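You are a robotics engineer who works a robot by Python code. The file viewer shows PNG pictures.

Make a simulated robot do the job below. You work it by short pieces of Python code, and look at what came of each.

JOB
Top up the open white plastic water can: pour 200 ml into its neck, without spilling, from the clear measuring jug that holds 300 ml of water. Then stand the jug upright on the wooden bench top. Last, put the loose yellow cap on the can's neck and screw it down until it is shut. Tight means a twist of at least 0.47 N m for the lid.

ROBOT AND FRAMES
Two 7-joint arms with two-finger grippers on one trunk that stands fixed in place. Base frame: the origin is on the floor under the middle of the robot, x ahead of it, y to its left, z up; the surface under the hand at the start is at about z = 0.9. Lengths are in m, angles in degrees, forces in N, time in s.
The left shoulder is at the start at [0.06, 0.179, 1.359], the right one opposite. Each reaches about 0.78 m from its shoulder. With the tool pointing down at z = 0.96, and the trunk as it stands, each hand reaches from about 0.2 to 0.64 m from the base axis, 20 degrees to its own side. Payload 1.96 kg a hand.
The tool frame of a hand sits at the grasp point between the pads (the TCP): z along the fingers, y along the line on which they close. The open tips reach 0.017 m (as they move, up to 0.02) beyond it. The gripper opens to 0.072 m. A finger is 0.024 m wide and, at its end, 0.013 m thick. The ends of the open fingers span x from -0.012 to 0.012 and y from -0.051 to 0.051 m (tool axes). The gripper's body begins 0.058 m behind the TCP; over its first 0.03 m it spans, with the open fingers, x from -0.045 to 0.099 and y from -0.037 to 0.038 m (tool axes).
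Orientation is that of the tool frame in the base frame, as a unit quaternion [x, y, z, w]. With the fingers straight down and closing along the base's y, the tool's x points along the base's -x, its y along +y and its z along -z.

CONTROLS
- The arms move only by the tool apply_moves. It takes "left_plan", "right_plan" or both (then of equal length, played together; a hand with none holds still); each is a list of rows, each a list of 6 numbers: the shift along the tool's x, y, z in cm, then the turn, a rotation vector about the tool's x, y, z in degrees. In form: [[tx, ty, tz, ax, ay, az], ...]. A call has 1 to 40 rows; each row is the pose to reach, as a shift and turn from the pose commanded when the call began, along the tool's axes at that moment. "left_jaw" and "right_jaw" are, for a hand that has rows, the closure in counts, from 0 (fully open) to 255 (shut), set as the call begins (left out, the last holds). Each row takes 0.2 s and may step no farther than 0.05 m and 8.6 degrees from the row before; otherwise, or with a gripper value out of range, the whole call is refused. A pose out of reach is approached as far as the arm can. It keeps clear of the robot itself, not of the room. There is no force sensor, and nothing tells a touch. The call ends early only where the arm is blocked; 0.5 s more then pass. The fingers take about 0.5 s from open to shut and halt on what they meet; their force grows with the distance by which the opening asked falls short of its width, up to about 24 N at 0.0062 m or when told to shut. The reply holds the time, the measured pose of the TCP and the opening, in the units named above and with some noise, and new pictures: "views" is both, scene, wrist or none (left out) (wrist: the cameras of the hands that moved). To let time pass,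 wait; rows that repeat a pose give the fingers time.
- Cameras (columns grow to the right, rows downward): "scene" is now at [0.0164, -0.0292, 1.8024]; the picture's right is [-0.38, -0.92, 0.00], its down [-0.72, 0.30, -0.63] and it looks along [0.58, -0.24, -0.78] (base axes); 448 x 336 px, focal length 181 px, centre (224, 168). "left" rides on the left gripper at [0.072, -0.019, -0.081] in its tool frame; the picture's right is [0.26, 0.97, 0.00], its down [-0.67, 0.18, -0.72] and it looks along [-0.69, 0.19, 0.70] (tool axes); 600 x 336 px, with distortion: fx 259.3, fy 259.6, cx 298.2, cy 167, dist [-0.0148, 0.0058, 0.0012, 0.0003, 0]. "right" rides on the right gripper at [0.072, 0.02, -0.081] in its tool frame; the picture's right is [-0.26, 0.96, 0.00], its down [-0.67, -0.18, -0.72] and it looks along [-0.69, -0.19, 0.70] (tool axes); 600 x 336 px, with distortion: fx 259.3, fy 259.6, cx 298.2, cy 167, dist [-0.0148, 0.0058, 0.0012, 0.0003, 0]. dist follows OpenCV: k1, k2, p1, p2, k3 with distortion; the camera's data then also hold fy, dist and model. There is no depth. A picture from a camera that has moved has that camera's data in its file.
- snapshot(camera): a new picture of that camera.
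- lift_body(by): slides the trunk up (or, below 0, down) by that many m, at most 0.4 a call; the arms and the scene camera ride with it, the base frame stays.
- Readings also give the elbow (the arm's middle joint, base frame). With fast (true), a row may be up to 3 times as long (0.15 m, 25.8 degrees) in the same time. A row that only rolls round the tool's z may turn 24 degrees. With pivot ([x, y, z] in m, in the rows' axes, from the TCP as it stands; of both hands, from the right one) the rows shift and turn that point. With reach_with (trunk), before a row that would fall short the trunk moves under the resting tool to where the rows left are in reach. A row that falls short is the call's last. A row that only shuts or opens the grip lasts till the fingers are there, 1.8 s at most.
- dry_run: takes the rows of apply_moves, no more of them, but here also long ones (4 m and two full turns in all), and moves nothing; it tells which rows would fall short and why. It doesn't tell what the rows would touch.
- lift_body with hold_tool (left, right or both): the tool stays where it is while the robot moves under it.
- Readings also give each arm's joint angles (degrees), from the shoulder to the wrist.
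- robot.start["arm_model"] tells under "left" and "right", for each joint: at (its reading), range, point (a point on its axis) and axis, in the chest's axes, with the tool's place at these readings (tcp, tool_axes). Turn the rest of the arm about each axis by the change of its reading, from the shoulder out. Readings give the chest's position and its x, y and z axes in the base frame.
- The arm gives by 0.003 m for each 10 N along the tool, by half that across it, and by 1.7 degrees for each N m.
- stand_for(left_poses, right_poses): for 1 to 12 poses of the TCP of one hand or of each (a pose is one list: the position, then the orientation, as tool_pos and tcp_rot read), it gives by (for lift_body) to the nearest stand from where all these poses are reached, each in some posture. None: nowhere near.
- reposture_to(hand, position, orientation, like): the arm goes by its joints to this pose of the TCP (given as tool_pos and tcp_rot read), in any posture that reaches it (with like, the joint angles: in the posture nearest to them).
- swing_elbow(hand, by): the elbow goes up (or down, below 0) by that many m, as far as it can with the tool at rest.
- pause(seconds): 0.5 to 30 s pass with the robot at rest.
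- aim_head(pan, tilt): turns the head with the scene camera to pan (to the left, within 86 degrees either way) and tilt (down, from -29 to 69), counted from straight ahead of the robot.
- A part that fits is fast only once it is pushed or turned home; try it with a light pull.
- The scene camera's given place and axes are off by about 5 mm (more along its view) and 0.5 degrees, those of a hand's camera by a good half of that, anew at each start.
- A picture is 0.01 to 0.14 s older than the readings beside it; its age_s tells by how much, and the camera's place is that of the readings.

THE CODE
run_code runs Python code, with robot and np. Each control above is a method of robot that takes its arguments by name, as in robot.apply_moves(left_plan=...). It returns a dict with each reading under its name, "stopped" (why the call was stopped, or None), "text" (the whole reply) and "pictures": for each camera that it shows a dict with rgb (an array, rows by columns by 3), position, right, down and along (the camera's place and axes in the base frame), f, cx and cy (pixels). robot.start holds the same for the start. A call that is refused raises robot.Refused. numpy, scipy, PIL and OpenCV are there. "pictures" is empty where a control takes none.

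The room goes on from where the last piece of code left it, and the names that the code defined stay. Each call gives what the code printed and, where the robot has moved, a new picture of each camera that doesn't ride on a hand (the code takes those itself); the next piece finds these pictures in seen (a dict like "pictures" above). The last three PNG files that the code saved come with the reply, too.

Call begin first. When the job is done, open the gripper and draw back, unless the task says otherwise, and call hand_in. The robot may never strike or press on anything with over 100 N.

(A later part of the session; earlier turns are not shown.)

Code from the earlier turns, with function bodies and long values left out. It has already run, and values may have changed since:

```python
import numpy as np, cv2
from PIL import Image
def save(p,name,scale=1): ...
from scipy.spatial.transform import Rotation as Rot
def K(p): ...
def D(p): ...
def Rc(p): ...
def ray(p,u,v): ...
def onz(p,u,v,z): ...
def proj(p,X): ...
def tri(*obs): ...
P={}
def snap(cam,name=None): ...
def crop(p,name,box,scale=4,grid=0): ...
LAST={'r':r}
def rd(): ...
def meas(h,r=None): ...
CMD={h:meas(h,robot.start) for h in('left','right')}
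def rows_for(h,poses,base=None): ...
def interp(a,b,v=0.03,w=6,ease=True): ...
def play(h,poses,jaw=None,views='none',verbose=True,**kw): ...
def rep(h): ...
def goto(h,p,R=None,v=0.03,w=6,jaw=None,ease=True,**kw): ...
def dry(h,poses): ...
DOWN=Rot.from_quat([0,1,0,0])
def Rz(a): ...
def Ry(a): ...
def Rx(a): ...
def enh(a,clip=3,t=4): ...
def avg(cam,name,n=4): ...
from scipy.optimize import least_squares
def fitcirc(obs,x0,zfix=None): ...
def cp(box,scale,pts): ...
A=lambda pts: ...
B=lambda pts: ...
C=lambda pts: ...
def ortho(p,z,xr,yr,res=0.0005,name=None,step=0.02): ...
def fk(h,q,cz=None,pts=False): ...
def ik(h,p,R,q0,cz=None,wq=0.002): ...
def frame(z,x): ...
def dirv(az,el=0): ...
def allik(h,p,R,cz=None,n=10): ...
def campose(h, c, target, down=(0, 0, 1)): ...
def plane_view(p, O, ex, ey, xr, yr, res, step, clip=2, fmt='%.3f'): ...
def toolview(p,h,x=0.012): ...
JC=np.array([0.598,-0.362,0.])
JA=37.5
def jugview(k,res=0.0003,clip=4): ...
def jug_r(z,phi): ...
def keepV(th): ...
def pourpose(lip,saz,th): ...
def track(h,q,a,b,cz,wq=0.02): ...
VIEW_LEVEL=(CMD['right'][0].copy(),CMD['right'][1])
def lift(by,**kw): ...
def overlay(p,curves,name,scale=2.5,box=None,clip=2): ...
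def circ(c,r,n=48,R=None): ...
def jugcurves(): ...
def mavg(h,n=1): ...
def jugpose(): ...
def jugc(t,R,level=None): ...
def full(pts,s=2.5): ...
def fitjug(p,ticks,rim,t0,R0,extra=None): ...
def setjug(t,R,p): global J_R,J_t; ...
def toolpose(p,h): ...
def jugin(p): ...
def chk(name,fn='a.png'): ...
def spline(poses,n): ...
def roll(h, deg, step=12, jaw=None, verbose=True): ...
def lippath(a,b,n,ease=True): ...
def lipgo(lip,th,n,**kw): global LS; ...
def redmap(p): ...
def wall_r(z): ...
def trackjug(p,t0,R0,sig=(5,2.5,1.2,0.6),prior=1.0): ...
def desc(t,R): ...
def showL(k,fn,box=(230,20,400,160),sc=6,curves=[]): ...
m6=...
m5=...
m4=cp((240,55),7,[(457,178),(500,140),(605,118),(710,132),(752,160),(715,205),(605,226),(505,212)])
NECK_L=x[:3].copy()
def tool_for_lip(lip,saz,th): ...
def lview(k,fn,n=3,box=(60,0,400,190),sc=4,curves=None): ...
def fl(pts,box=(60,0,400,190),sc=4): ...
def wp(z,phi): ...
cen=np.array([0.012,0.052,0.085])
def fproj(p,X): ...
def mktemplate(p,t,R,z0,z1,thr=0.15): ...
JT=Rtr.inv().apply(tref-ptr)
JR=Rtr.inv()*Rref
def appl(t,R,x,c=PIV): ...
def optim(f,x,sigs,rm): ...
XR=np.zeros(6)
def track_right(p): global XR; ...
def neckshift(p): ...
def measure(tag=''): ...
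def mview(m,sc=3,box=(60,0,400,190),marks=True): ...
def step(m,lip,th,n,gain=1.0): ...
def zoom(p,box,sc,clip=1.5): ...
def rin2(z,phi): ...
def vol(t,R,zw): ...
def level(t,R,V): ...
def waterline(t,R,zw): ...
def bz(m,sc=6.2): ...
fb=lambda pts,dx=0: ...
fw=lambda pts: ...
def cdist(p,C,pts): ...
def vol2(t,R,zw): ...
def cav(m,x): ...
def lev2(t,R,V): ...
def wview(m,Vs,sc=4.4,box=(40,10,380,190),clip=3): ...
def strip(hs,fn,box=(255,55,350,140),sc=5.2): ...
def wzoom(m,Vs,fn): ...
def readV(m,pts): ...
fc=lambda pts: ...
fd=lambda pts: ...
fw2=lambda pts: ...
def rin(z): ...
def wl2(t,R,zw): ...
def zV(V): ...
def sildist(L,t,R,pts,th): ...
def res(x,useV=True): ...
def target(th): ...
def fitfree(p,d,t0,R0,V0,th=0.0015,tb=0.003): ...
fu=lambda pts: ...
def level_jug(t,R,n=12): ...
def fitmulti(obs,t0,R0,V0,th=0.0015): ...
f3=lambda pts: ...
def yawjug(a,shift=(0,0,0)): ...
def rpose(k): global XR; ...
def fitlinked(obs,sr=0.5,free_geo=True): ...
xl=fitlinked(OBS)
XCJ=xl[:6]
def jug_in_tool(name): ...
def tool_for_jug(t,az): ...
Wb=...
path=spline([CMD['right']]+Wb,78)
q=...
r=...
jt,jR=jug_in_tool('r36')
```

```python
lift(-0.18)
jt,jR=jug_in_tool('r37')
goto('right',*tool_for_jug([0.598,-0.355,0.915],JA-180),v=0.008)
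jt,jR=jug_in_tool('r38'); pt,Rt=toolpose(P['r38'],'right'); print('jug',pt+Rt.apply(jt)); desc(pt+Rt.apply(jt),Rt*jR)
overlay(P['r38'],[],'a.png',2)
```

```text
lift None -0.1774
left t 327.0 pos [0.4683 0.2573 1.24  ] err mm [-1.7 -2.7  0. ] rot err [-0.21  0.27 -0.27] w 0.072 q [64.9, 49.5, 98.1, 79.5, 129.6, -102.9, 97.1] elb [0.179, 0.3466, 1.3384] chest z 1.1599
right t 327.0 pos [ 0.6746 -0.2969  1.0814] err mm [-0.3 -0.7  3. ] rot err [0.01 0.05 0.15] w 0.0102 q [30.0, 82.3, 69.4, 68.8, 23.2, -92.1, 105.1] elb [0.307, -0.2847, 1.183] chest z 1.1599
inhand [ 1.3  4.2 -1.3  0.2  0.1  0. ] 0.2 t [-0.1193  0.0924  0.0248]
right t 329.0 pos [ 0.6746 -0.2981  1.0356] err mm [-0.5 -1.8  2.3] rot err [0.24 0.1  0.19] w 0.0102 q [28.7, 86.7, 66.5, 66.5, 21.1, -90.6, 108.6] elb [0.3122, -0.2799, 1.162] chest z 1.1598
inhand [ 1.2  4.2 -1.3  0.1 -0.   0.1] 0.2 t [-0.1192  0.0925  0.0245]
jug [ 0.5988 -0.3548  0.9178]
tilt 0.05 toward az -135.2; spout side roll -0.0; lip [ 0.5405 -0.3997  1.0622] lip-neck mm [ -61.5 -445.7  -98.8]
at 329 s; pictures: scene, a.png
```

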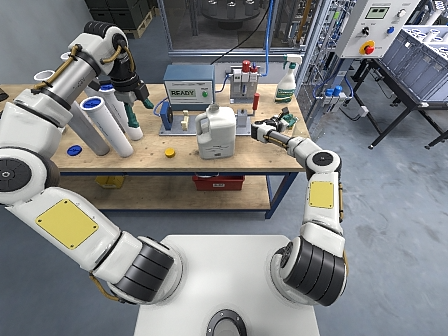

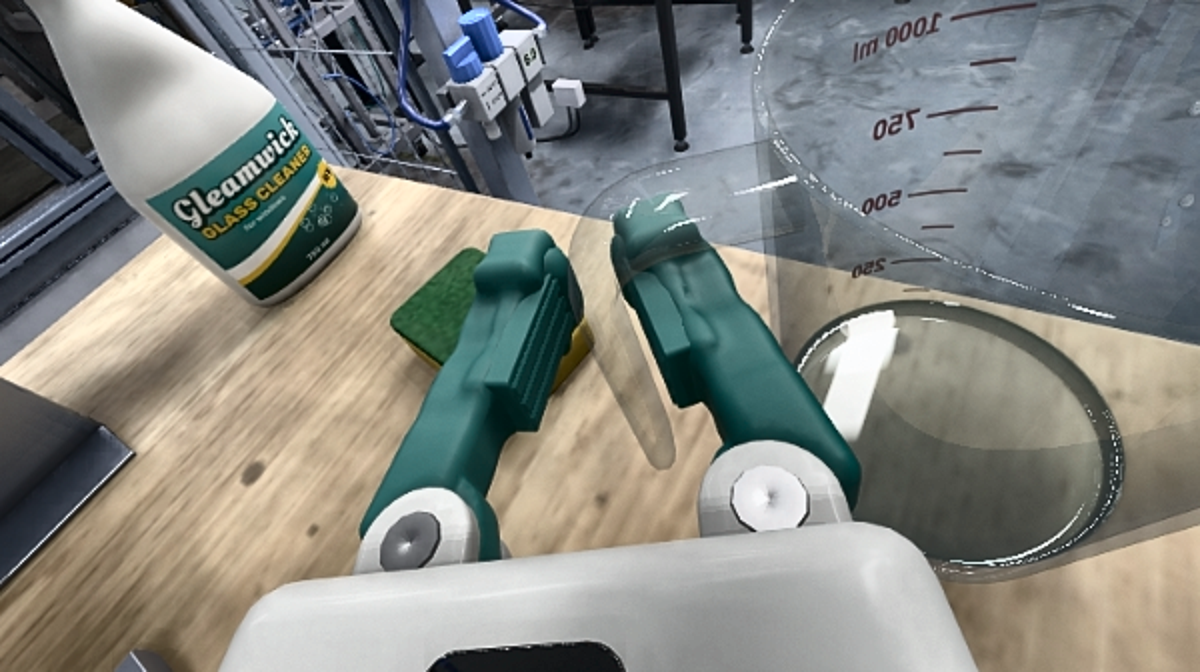

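```python
x0=XR.copy()
goto('right',CMD['right'][0]+[0,0,-0.013],v=0.004)
for i in range(6):
    goto('right',CMD['right'][0]+[0,0,-0.0025],v=0.002,verbose=False)
    p=avg('right','r39',2); x,s=track_right(p); pt,Rt=toolpose(p,'right'); t,R=appl(*appl(JT,JR,x),XCJ,cen)
    print(CMD['right'][0][2].round(4),meas('right')[0][2],np.round(x-x0,1),'jug',pt+Rt.apply(t),rd()['right_width'])
    if abs(x[1]-x0[1])>0.6: break
overlay(P['r39'],[],'a.png',2)
```

```text
right t 330.2 pos [ 0.6758 -0.2983  1.0223] err mm [ 0.7 -2.   2. ] rot err [ 0.16 -0.04  0.19] w 0.0102 q [28.2, 88.1, 65.6, 65.6, 20.4, -90.2, 109.7] elb [0.313, -0.2786, 1.1537] chest z 1.1598
1.0178 1.019 [-0.   0.  -0.   0.   0.1 -0. ] jug [ 0.5982 -0.3569  0.9013] 0.0102
1.0153 1.0166 [-0.   0.  -0.1  0.   0.1  0. ] jug [ 0.599  -0.3549  0.8996] 0.0102
1.0128 1.0153 [-0.1  0.  -0.1  0.   0.1  0. ] jug [ 0.5979 -0.3568  0.8968] 0.0102
1.0103 1.0137 [-0.3 -1.2 -0.5  0.  -0.   0.1] jug [ 0.5956 -0.3555  0.8976] 0.0095
at 333 s; pictures: scene, a.png
```

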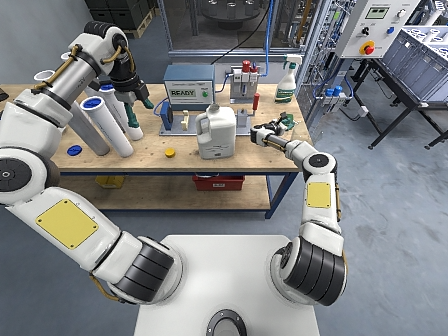

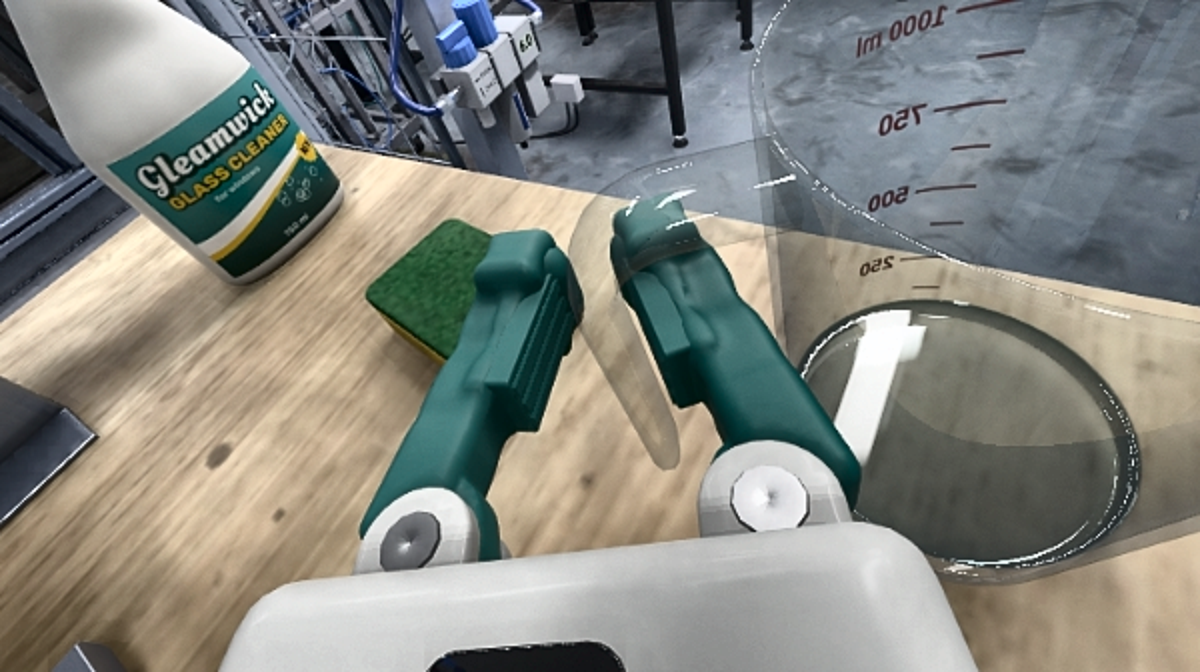

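```python
play('right',[CMD['right']]*3,jaw=205)
play('right',[CMD['right']]*3,jaw=168)
goto('right',CMD['right'][0]+[0,0,-0.008],v=0.004)
p=avg('right','r40',3); overlay(p,[],'a.png',2)
ap=CMD['right'][1].apply([0,0,1]); ap[2]=0; ap/=np.linalg.norm(ap); print(ap)
goto('right',CMD['right'][0]-0.05*ap,v=0.008)
p=avg('right','r41',6); overlay(p,[],'b.png',2.5)
```

```text
right t 334.3 pos [ 0.6764 -0.2981  1.012 ] err mm [ 1.3 -1.8  1.7] rot err [-0.12  0.12  0.21] w 0.0139 q [27.6, 89.2, 64.9, 64.4, 19.9, -89.8, 110.4] elb [0.3125, -0.274, 1.15] chest z 1.1598
right t 335.5 pos [ 0.6767 -0.2977  1.012 ] err mm [ 1.6 -1.4  1.7] rot err [-0.09  0.18  0.25] w 0.0247 q [27.5, 89.3, 64.9, 64.2, 19.9, -89.7, 110.3] elb [0.316, -0.2756, 1.1485] chest z 1.1598
right t 336.6 pos [ 0.6762 -0.2983  1.004 ] err mm [ 1.1 -2.   1.7] rot err [-0.09  0.2   0.03] w 0.0247 q [27.1, 90.1, 64.4, 63.4, 19.6, -89.4, 110.9] elb [0.3142, -0.2739, 1.145] chest z 1.1598
[ 0.5209 -0.8536  0.    ]
right t 338.8 pos [ 0.6509 -0.2536  1.0031] err mm [1.9 0.1 0.8] rot err [-0.09  0.2   0.03] w 0.0247 q [26.2, 89.3, 65.1, 71.6, 20.4, -97.8, 112.8] elb [0.3158, -0.2703, 1.1471] chest z 1.1598
at 339 s; pictures: scene, a.png, b.png
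```

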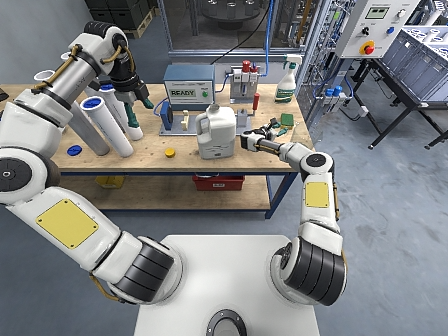

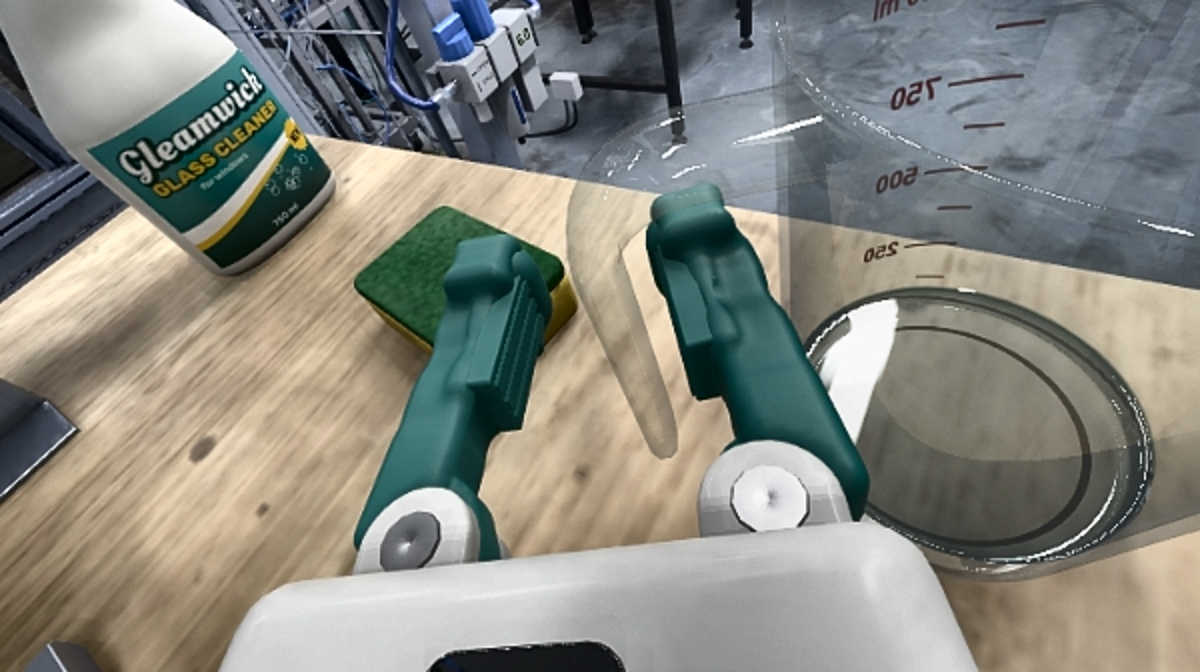

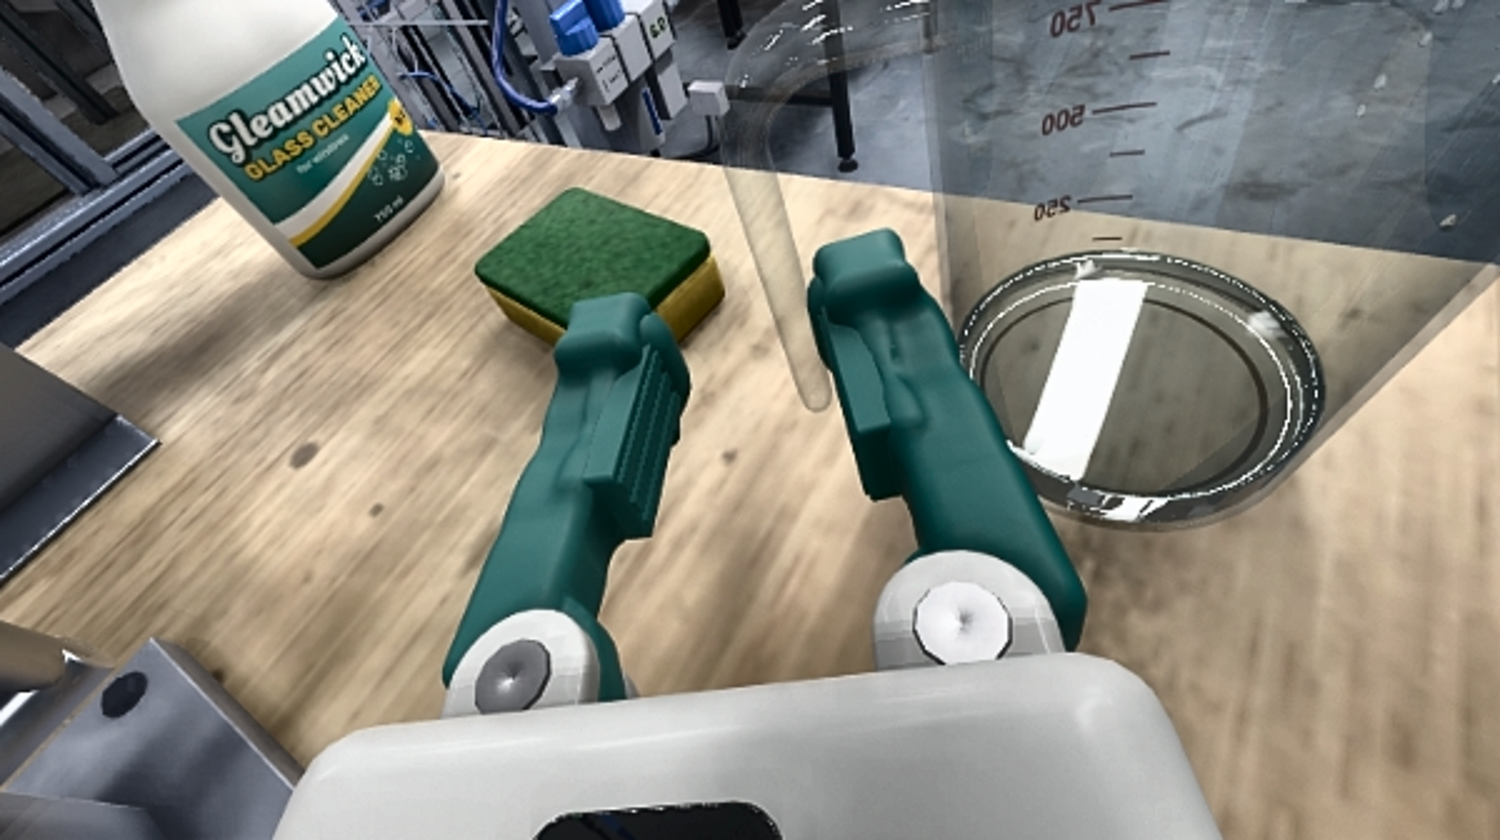

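```python
goto('right',CMD['right'][0]+[0.003,-0.004,0.12],v=0.02)
lift(0.19)
tgt=np.array([0.50,-0.22,1.28]); Rl=VIEW_LEVEL[1]
r=robot.reposture_to(hand='right',position=list(map(float,tgt)),orientation=list(map(float,Rl.as_quat())),like=[44.4,22.4,56.6,131.0,67.1,-52.3,-64.2]); LAST['r']=r
CMD['right']=(tgt,Rl); rep('right'); print(r['stopped'])
goto('right',[0.48,-0.27,1.05],jaw=0)
goto('right',VIEW_LEVEL[0]+[0,0.005,0],v=0.015)
p=avg('right','r42',8)
JC2=np.array([0.598,-0.356,0])
a=plane_view(P['r9'],JC,dirv(-124),[0,0,1],(-.06,.06),(0.885,0.96),0.00016,0.01,3,'%.2f'); b=plane_view(p,JC2,dirv(-124),[0,0,1],(-.06,.06),(0.885,0.96),0.00016,0.01,3,'%.2f')
Image.fromarray(np.hstack([a,b])).save('a.png')
```

```text
right t 341.1 pos [ 0.6533 -0.2594  1.1244] err mm [ 1.3 -1.7  2.1] rot err [-0.09  0.2   0.03] w 0.0247 q [30.7, 76.7, 72.9, 77.5, 26.9, -99.2, 102.8] elb [0.3074, -0.2852, 1.2124] chest z 1.1598
lift None 0.18880000000000008
left t 344.0 pos [0.4669 0.2604 1.4287] err mm [-3.1  0.4 -1.3] rot err [-0.14  0.18 -0.11] w 0.072 q [65.0, 49.6, 98.2, 79.5, 129.5, -103.0, 97.1] elb [0.1747, 0.3462, 1.5292] chest z 1.3486
right t 344.0 pos [ 0.6527 -0.2593  1.3137] err mm [ 0.7 -1.6  1.4] rot err [-0.16  0.04  0.24] w 0.0247 q [30.8, 77.0, 73.4, 77.7, 26.4, -99.5, 102.6] elb [0.3055, -0.2871, 1.3962] chest z 1.3486
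right t 347.1 pos [ 0.4996 -0.2199  1.2799] err mm [-0.4  0.1 -0.1] rot err [-0.02  0.03 -0.14] w 0.0247 q [43.4, 19.9, 55.6, 130.2, 69.8, -50.2, -65.6] elb [0.1589, -0.2352, 1.5928] chest z 1.3483
None
right t 349.9 pos [ 0.4784 -0.2701  1.0481] err mm [-1.6 -0.1 -1.9] rot err [-0.21  0.33 -0.17] w 0.0717 q [33.7, 66.0, 29.3, 121.5, 25.7, -71.4, -41.5] elb [0.2866, -0.3087, 1.4333] chest z 1.3481
right t 352.1 pos [ 0.5    -0.2889  0.9636] err mm [-0.4  0.8  0.2] rot err [-0.21  0.33 -0.17] w 0.0717 q [30.0, 81.8, 22.7, 103.1, 19.4, -67.7, -38.9] elb [0.2998, -0.302, 1.3535] chest z 1.3481
at 352 s; pictures: scene, a.png
```

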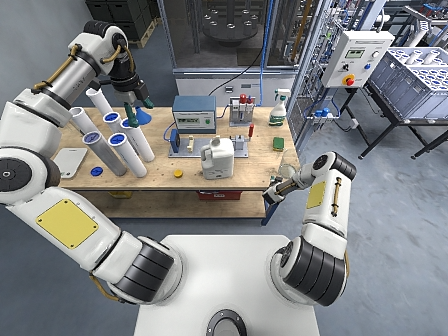

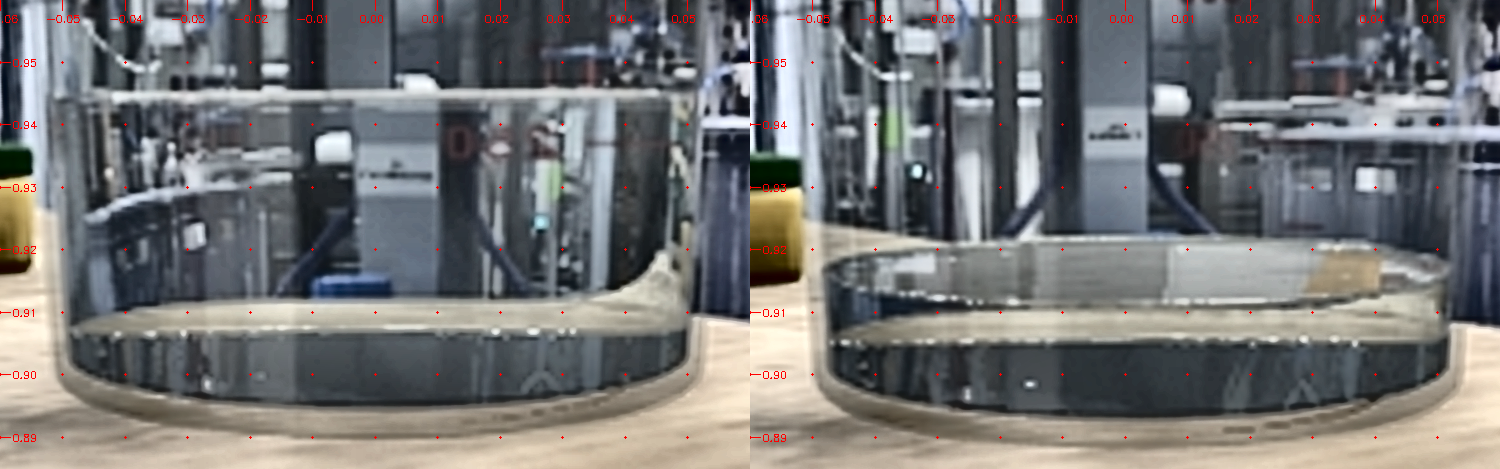

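```python
a=plane_view(P['r9'],JC-0.0495*dirv(-34),dirv(-124),[0,0,1],(-.025,.025),(0.895,0.95),0.00007,0.005,2,'%.3f'); b=plane_view(P['r42'],JC2+0.001*dirv(-124)-0.0495*dirv(-34),dirv(-124),[0,0,1],(-.025,.025),(0.895,0.95),0.00007,0.005,2,'%.3f')
Image.fromarray(np.hstack([a,b])).save('a.png'); print(P['r9']['position'],P['r42']['position'])
c=np.array([0.41,-0.23,0.925]); v=campose('right',c,c+dirv(-34,14)); print(v[0])
```

```text
[ 0.4103 -0.2345  0.9432] [ 0.4104 -0.2284  0.9418]
[ 0.4995 -0.291   0.9457]
at 352 s; pictures: a.png
```

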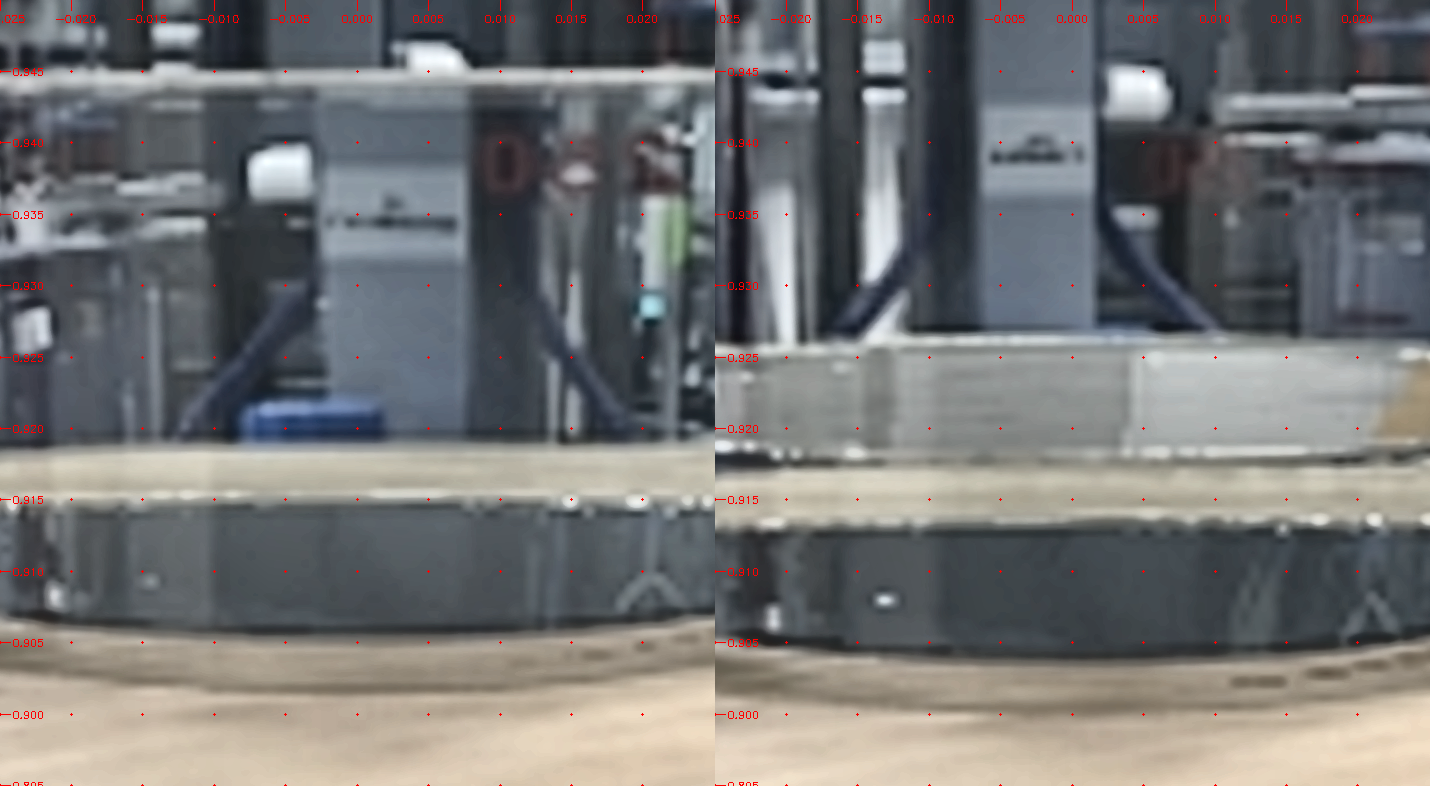

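```python
goto('right',[0.47,-0.26,1.04],v=0.02)
c=np.array([0.36,-0.02,1.10]); FV1=campose('right',c,c+dirv(12,8)); print(FV1[0])
c=np.array([0.36,0.09,1.13]); FV2=campose('right',c,c+dirv(0,8)); print(FV2[0])
dry('right',[FV1,FV2])
goto('right',*FV1,v=0.03); p=avg('right','r43',4); Image.fromarray(overlay(p,[circ(NECK_L,0.0205,24)],None,2.4)[::-1,::-1]).save('a.png')
goto('right',*FV2,v=0.03); p=avg('right','r44',4); Image.fromarray(overlay(p,[circ(NECK_L,0.0205,24)],None,2.4)[::-1,::-1]).save('b.png')
```

```text
right t 354.0 pos [ 0.4696 -0.2602  1.04  ] err mm [-0.4 -0.2  0. ] rot err [-0.11  0.32 -0.12] w 0.0717 q [31.9, 68.0, 28.6, 121.7, 25.7, -73.7, -40.0] elb [0.2904, -0.304, 1.4204] chest z 1.3479
[0.4675 0.0023 1.1092]
[0.4698 0.0895 1.1392]
every row is in reach
right t 357.3 pos [0.4673 0.0019 1.1074] err mm [-0.2 -0.4 -1.8] rot err [-0.24  0.09  0.29] w 0.0717 q [14.8, 56.6, 43.5, 126.8, 26.0, -55.4, -59.7] elb [0.297, -0.2173, 1.4769] chest z 1.3488
right t 359.4 pos [0.47   0.09   1.1384] err mm [ 0.2  0.5 -0.8] rot err [0.14 0.21 0.25] w 0.0717 q [-1.6, 59.5, 50.2, 112.3, 52.5, -66.5, -65.8] elb [0.3015, -0.1443, 1.4672] chest z 1.3485
at 359 s; pictures: scene, a.png, b.png
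```

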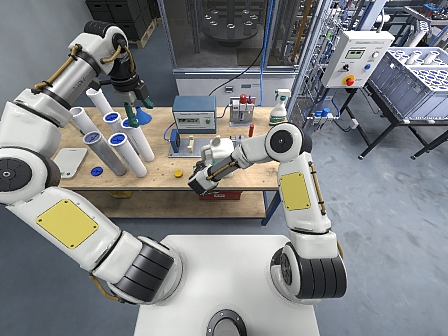

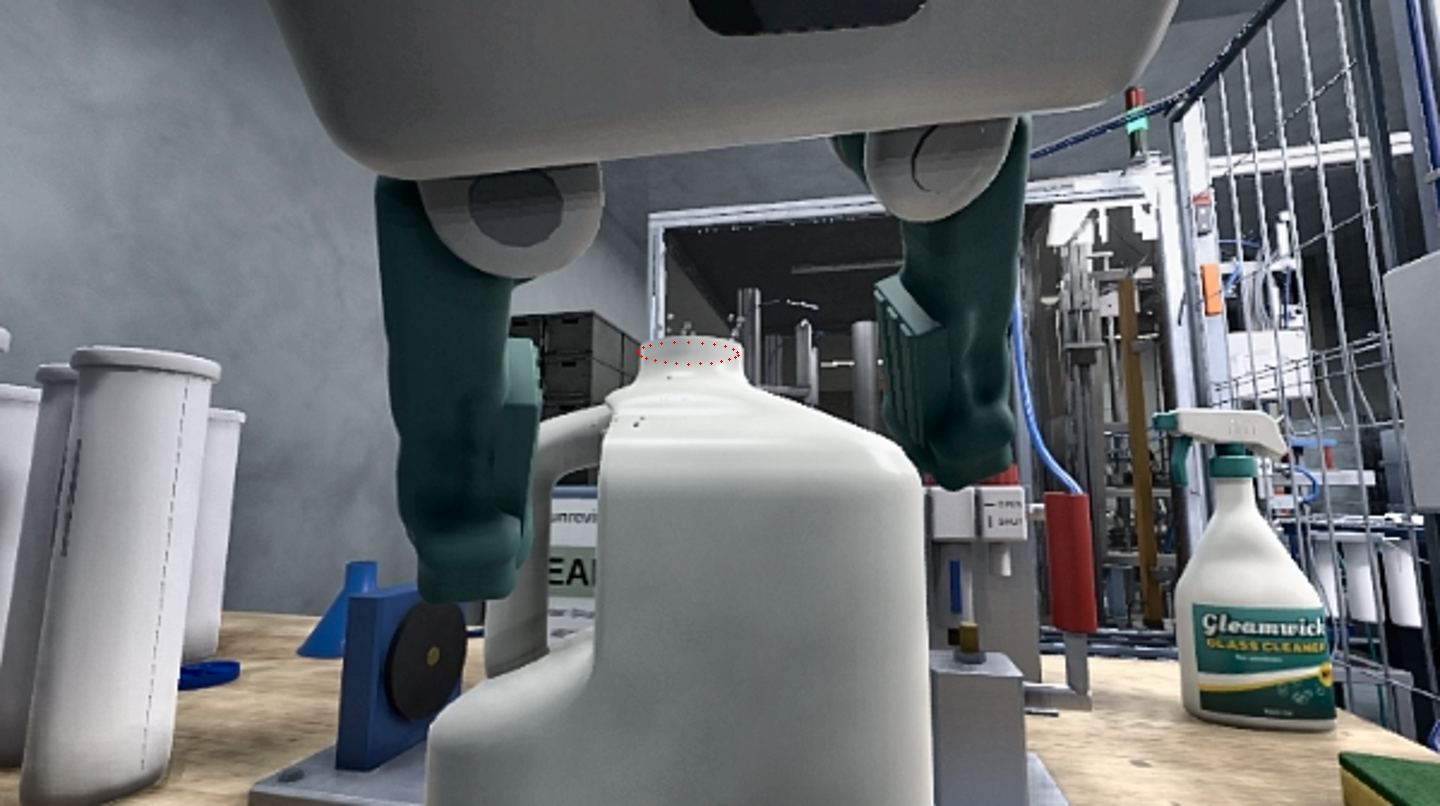

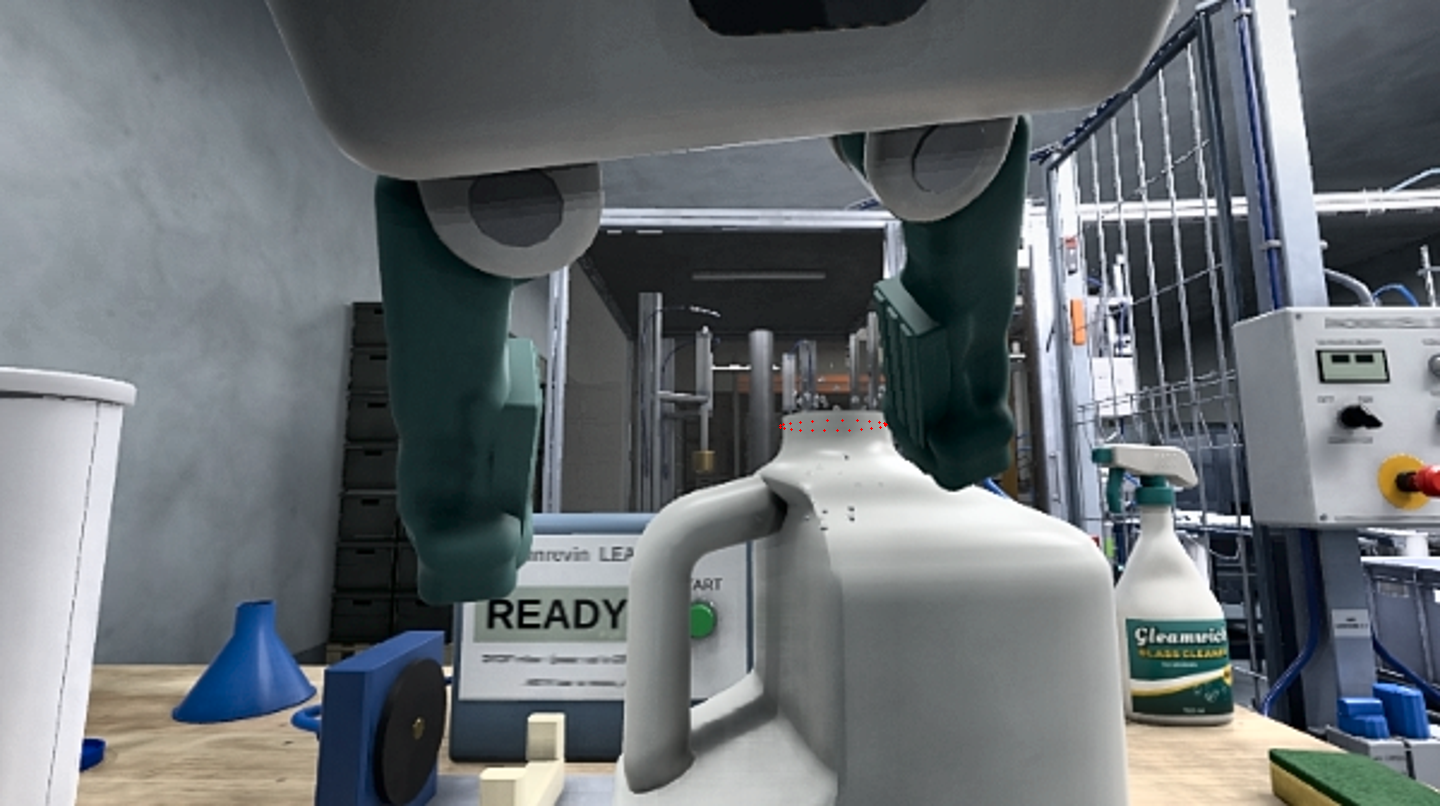

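```python
CA=96.5
O=np.r_[NECK_L[:2],0]
ims=[plane_view(P[k],O,-dirv(CA),[0,0,1],(-.11,.10),(0.98,1.19),0.0003,0.02,2,'%.2f') for k in('r44','r43')]
Image.fromarray(np.hstack(ims)).save('a.png')
# handle seen from the left side (earlier pictures), on the plane through its vertical bar
Hh=O+0.075*dirv(CA)
ims=[plane_view(P[k],Hh,-dirv(CA-90),[0,0,1],(-.07,.07),(0.98,1.17),0.0003,0.02,2,'%.2f') for k in('l14','l16','l1')]
Image.fromarray(np.hstack(ims)).save('b.png')
```

```text
at 359 s; pictures: a.png, b.png
```

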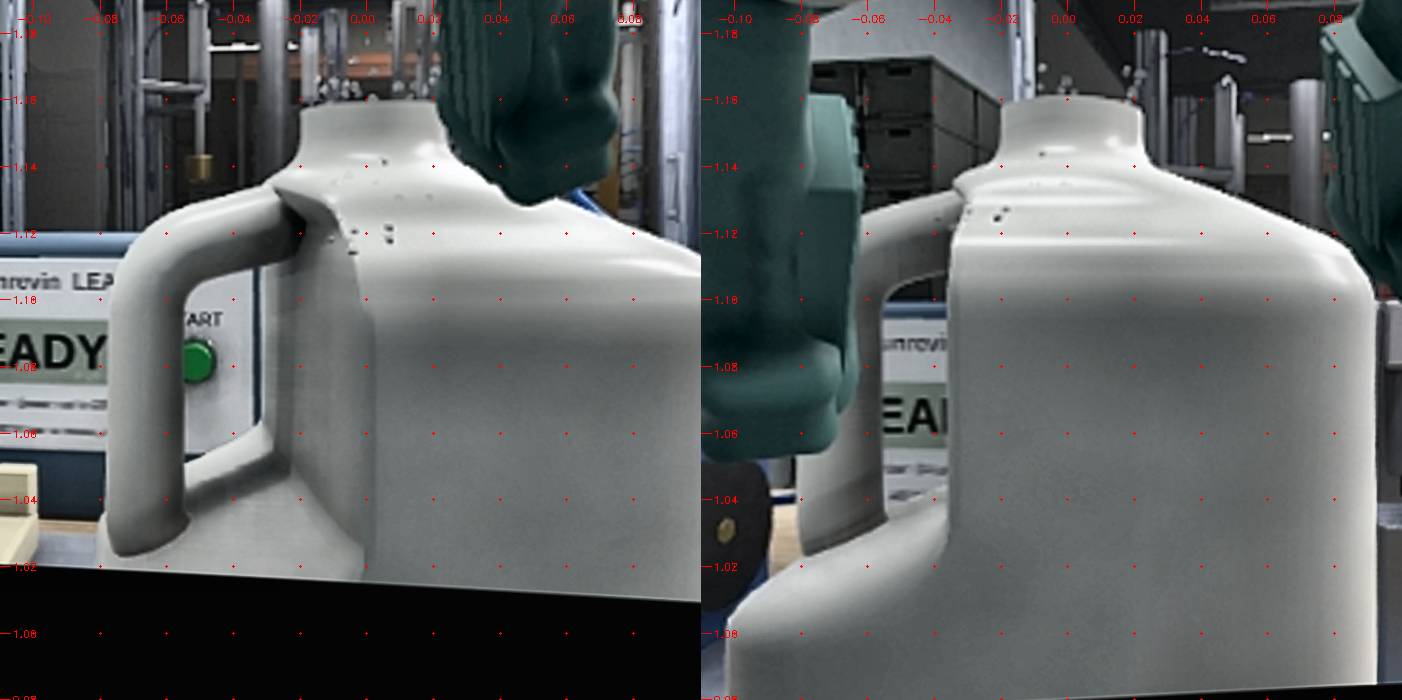

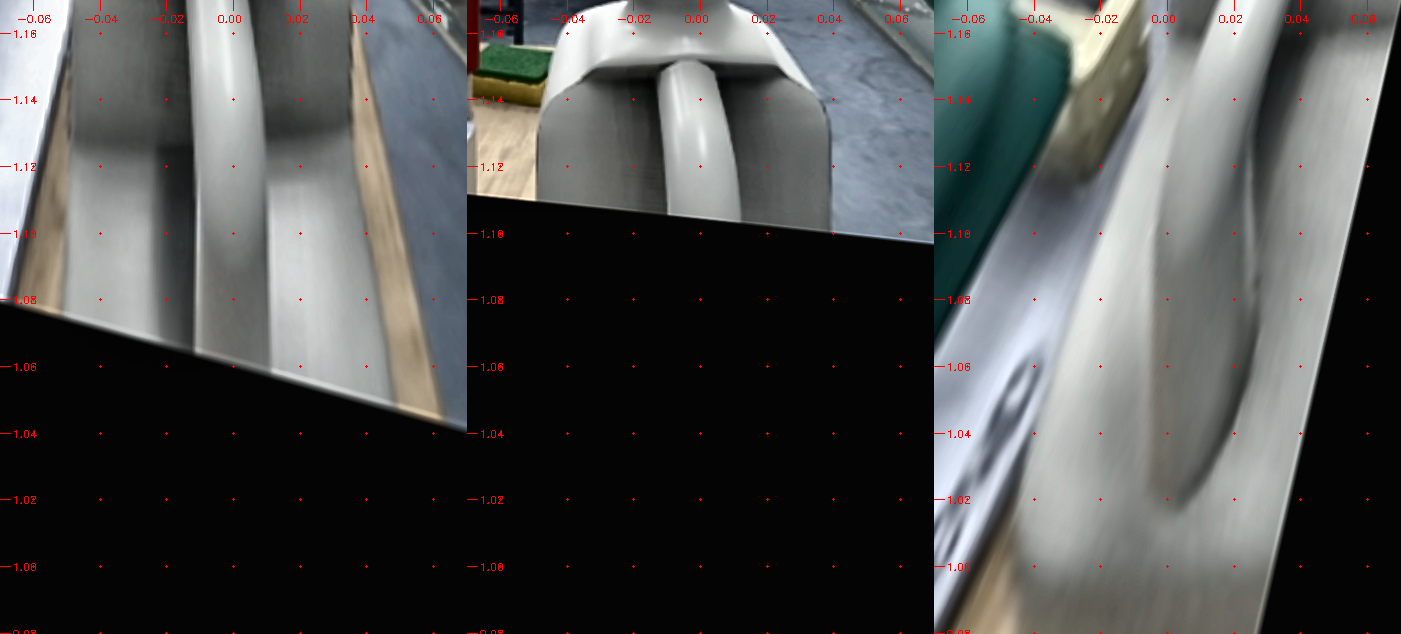

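```python
goto('right',[0.44,-0.10,1.25],v=0.03)
lift(-0.07)
def LD(az): return Rz(az-180)*DOWN   # tool down, tool x (camera side) toward azimuth az
print(np.degrees(np.arctan2(*CMD['left'][1].apply([1,0,0])[1::-1])))
CAP0=np.array([0.58,0.265,0.91])
dry('left',[([0.56,0.265,1.2],LD(110)),([0.58,0.265,1.03],LD(120)),([0.58,0.265,0.92],LD(120))])
goto('left',[0.56,0.265,1.2],LD(110))
goto('left',[0.58,0.265,1.03],LD(120),v=0.02)
p=avg('left','c1',6); overlay(p,[CAP0],'a.png',2)
```

```text
right t 362.8 pos [ 0.4391 -0.0983  1.2504] err mm [-0.9  1.7  0.4] rot err [0.14 0.21 0.25] w 0.0717 q [55.8, 12.7, 76.0, 145.3, 48.5, -31.4, -56.9] elb [0.1265, -0.2128, 1.6084] chest z 1.3481
lift None -0.0686
left t 364.3 pos [0.4683 0.259  1.3606] err mm [-1.7 -1.   0.6] rot err [-0.23  0.11 -0.21] w 0.072 q [64.5, 49.6, 97.8, 78.9, 129.4, -103.1, 96.9] elb [0.1766, 0.3434, 1.458] chest z 1.2795
right t 364.3 pos [ 0.4389 -0.0987  1.1816] err mm [-1.1  1.3  1.6] rot err [0.14 0.21 0.25] w 0.0717 q [56.6, 12.9, 76.9, 145.3, 48.9, -31.5, -57.4] elb [0.1248, -0.2168, 1.5435] chest z 1.2795
75.00000000000001
every row is in reach
left t 366.7 pos [0.5586 0.2626 1.1987] err mm [-1.4 -2.4 -1.3] rot err [-0.29 -0.22  0.04] w 0.072 q [47.3, 62.2, 73.9, 71.1, 121.6, -85.1, 128.6] elb [0.2458, 0.3351, 1.398] chest z 1.2795
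left t 369.6 pos [0.5776 0.2642 1.0297] err mm [-2.4 -0.8 -0.3] rot err [-0.04  0.16 -0.  ] w 0.072 q [40.8, 78.7, 62.0, 66.8, 112.7, -69.8, 139.1] elb [0.2831, 0.3316, 1.3167] chest z 1.278
at 370 s; pictures: scene, a.png
```

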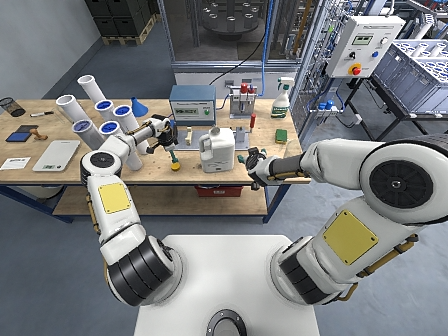

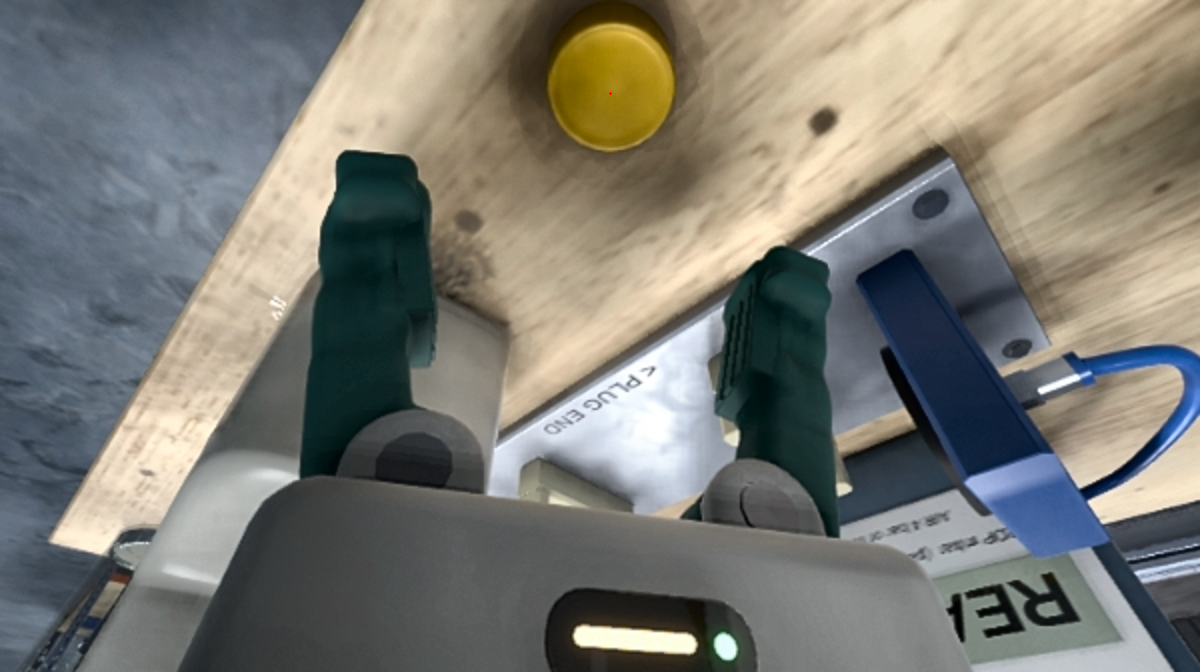

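```python
goto('left',[0.58,0.265,0.99],LD(120),v=0.02); avg('left','c2',8)
for i,d in enumerate((60,60,60)):
    roll('left',d,verbose=False); avg('left','c%d'%(3+i),8)
roll('left',-180); avg('left','c6',8)
Image.fromarray(np.vstack([np.hstack([P['c2']['rgb'],P['c3']['rgb']]),np.hstack([P['c4']['rgb'],P['c5']['rgb']])])).save('a.png')
crop(enh(P['c2']['rgb'],2),'b.png',(250,0,360,110),8,10)
```

```text
left t 370.8 pos [0.5775 0.2629 0.9885] err mm [-2.5 -2.1 -1.5] rot err [-0.04  0.16 -0.  ] w 0.072 q [38.9, 83.2, 59.6, 63.8, 111.0, -66.5, 138.6] elb [0.2901, 0.3257, 1.2955] chest z 1.278
left t 379.3 pos [0.5781 0.2631 0.9901] err mm [-1.9 -1.9  0.1] rot err [-0.16 -0.04  0.16] w 0.072 q [39.2, 83.3, 59.9, 63.9, 110.8, -66.6, 138.6] elb [0.2866, 0.3239, 1.2905] chest z 1.2776
at 379 s; pictures: scene, a.png, b.png
```

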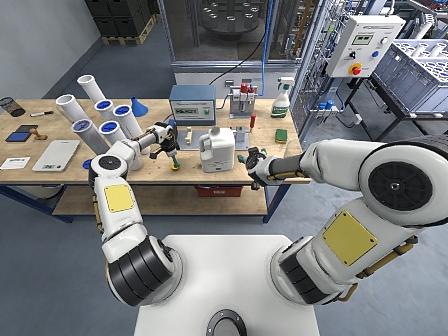

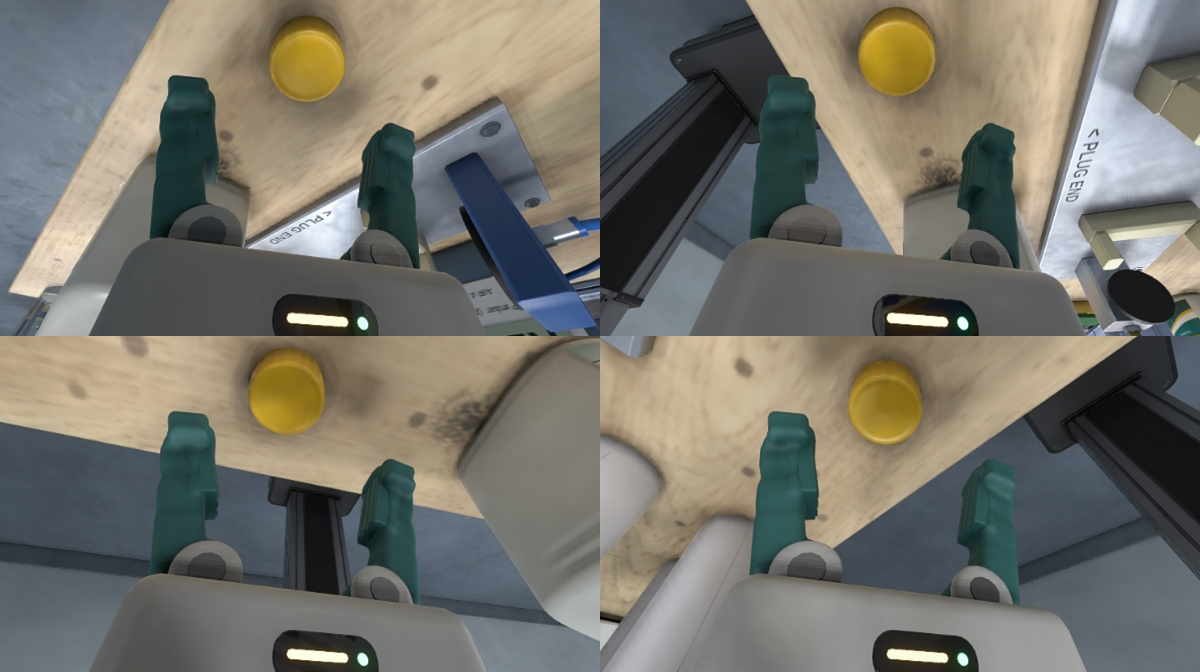

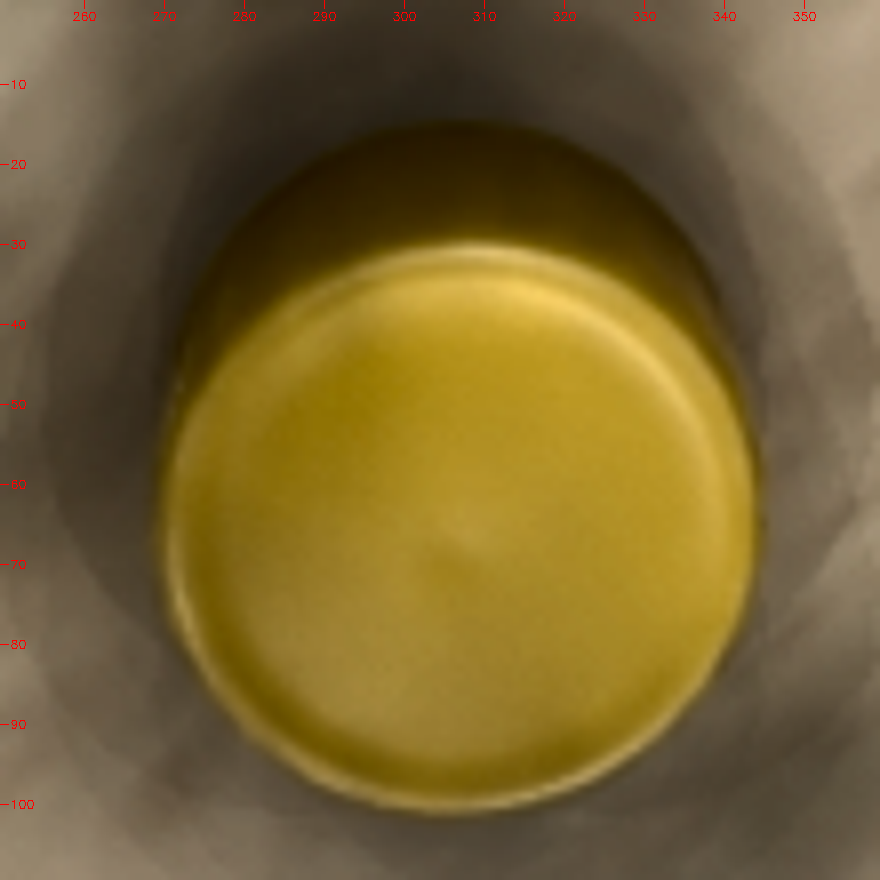

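```python
def ymask(p):
    a=np.asarray(p['rgb']).astype('float32'); return (a[...,0]-a[...,2])/(a[...,0]+a[...,2]+10)
def capcontour(p,guess,thr=0.5):
    y=cv2.resize(ymask(p),None,fx=4,fy=4,interpolation=cv2.INTER_CUBIC); mk=(y>thr).astype('uint8')
    cs,_=cv2.findContours(mk,cv2.RETR_EXTERNAL,cv2.CHAIN_APPROX_NONE); uv=proj(p,guess)[0]*4
    c=max(cs,key=lambda c:cv2.contourArea(c)*(cv2.pointPolygonTest(c,(float(uv[0]),float(uv[1])),True)>-40))
    pts=(c[:,0]+.5)/4-.5; pts=pts[(pts[:,1]>1)&(pts[:,0]>1)&(pts[:,0]<598)]; return pts[::max(1,len(pts)//50)]
def fixcam(p,x):
    q=dict(p); R=Rot.from_matrix(Rc(p)); q['position']=np.array(p['position'])+R.apply(x[:3]*.001); M=(R*Rot.from_rotvec(np.radians(x[3:6]))).as_matrix()
    q['right'],q['down'],q['along']=M.T; return q
def cylsil(p,c,r_,h,R=None,fil=0.0015):
    n=np.array([0,0,1.]) if R is None else R.apply([0,0,1])
    X=np.vstack([circ(c,r_,60,R),circ(c+n*(h-fil),r_,60,R),circ(c+n*h,r_-fil,60,R)]); uv=fproj(p,X); return uv[cv2.convexHull(uv.astype('float32'),returnPoints=False)[:,0]]
def pdist(poly,pts):
    a=poly;b=np.roll(poly,-1,0);d=b-a; q=pts[:,None]-a; s=np.clip((q*d).sum(2)/((d*d).sum(1)+1e-9),0,1); e=q-s[...,None]*d; n=(e*e).sum(2); k=n.argmin(1); i=np.arange(len(pts))
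    return np.sign(d[k,0]*e[i,k,1]-d[k,1]*e[i,k,0])*np.sqrt(n[i,k])
CK=['c1','c2','c3','c4','c5','c6']; CC={k:capcontour(P[k],CAP0) for k in CK}
def rs(x):
    out=list(x[5:8]/2.0)+list(x[8:11]/0.3)+[x[2]/1.5]
    for i,k in enumerate(CK):
        e=x[11+3*i:14+3*i]; out+=list(e/0.3)
        q=fixcam(P[k],x[5:11]); out+=list(pdist(cylsil(q,np.array([0.58,0.265,0.9])+(x[:3]+e)*.001,x[3]*.001,x[4]*.001),CC[k])*0.7)
    return np.array(out)
s=least_squares(rs,np.r_[0,0,0,23,18,np.zeros(6+3*len(CK))]+.01); x=s.x; print(np.round(x,2),np.sqrt(np.mean(s.fun**2)))
CAPC=np.array([0.58,0.265,0.9])+x[:3]*.001; CAPR=x[3]*.001; CAPH=x[4]*.001; LFIX=x[5:11].copy()
q=fixcam(P['c2'],LFIX); overlay(q,[circ(CAPC,CAPR),circ(CAPC+[0,0,CAPH],CAPR)],'a.png',7,(250,0,360,110))
x2,res_=fitcirc([(fixcam(P['l6'],LFIX),m6),(fixcam(P['l5'],LFIX),m5),(fixcam(P['l4'],LFIX),m4)],[.6,.046,1.16,.02]); print('neck',x2,res_)
```

```text
[-1.35  3.84 -1.23 21.03 21.3   0.53  3.57  0.36  0.54  0.07  0.04  0.52
 -0.93  0.23  0.12  0.12  0.12 -0.67  0.07  0.17  0.29  1.01  0.51 -0.49
 -0.96 -1.07  0.22  0.69 -0.02] 1.9579202174777912
neck [0.6033 0.0463 1.1543 0.0205] [ 0.7  0.9  0.7  0.1 -0.3 -0.5 -0.4 -0.2  0.2  0.8  0.6  0.1 -0.3 -0.3
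  0.   0.4  0.3  0.4  0.6  0.2  0.2  0.1 -0.4 -0.9  0.3 -0.6 -0.5 -0.7
  0.1  0.  -0.5 -1. ]
at 379 s; pictures: a.png
```

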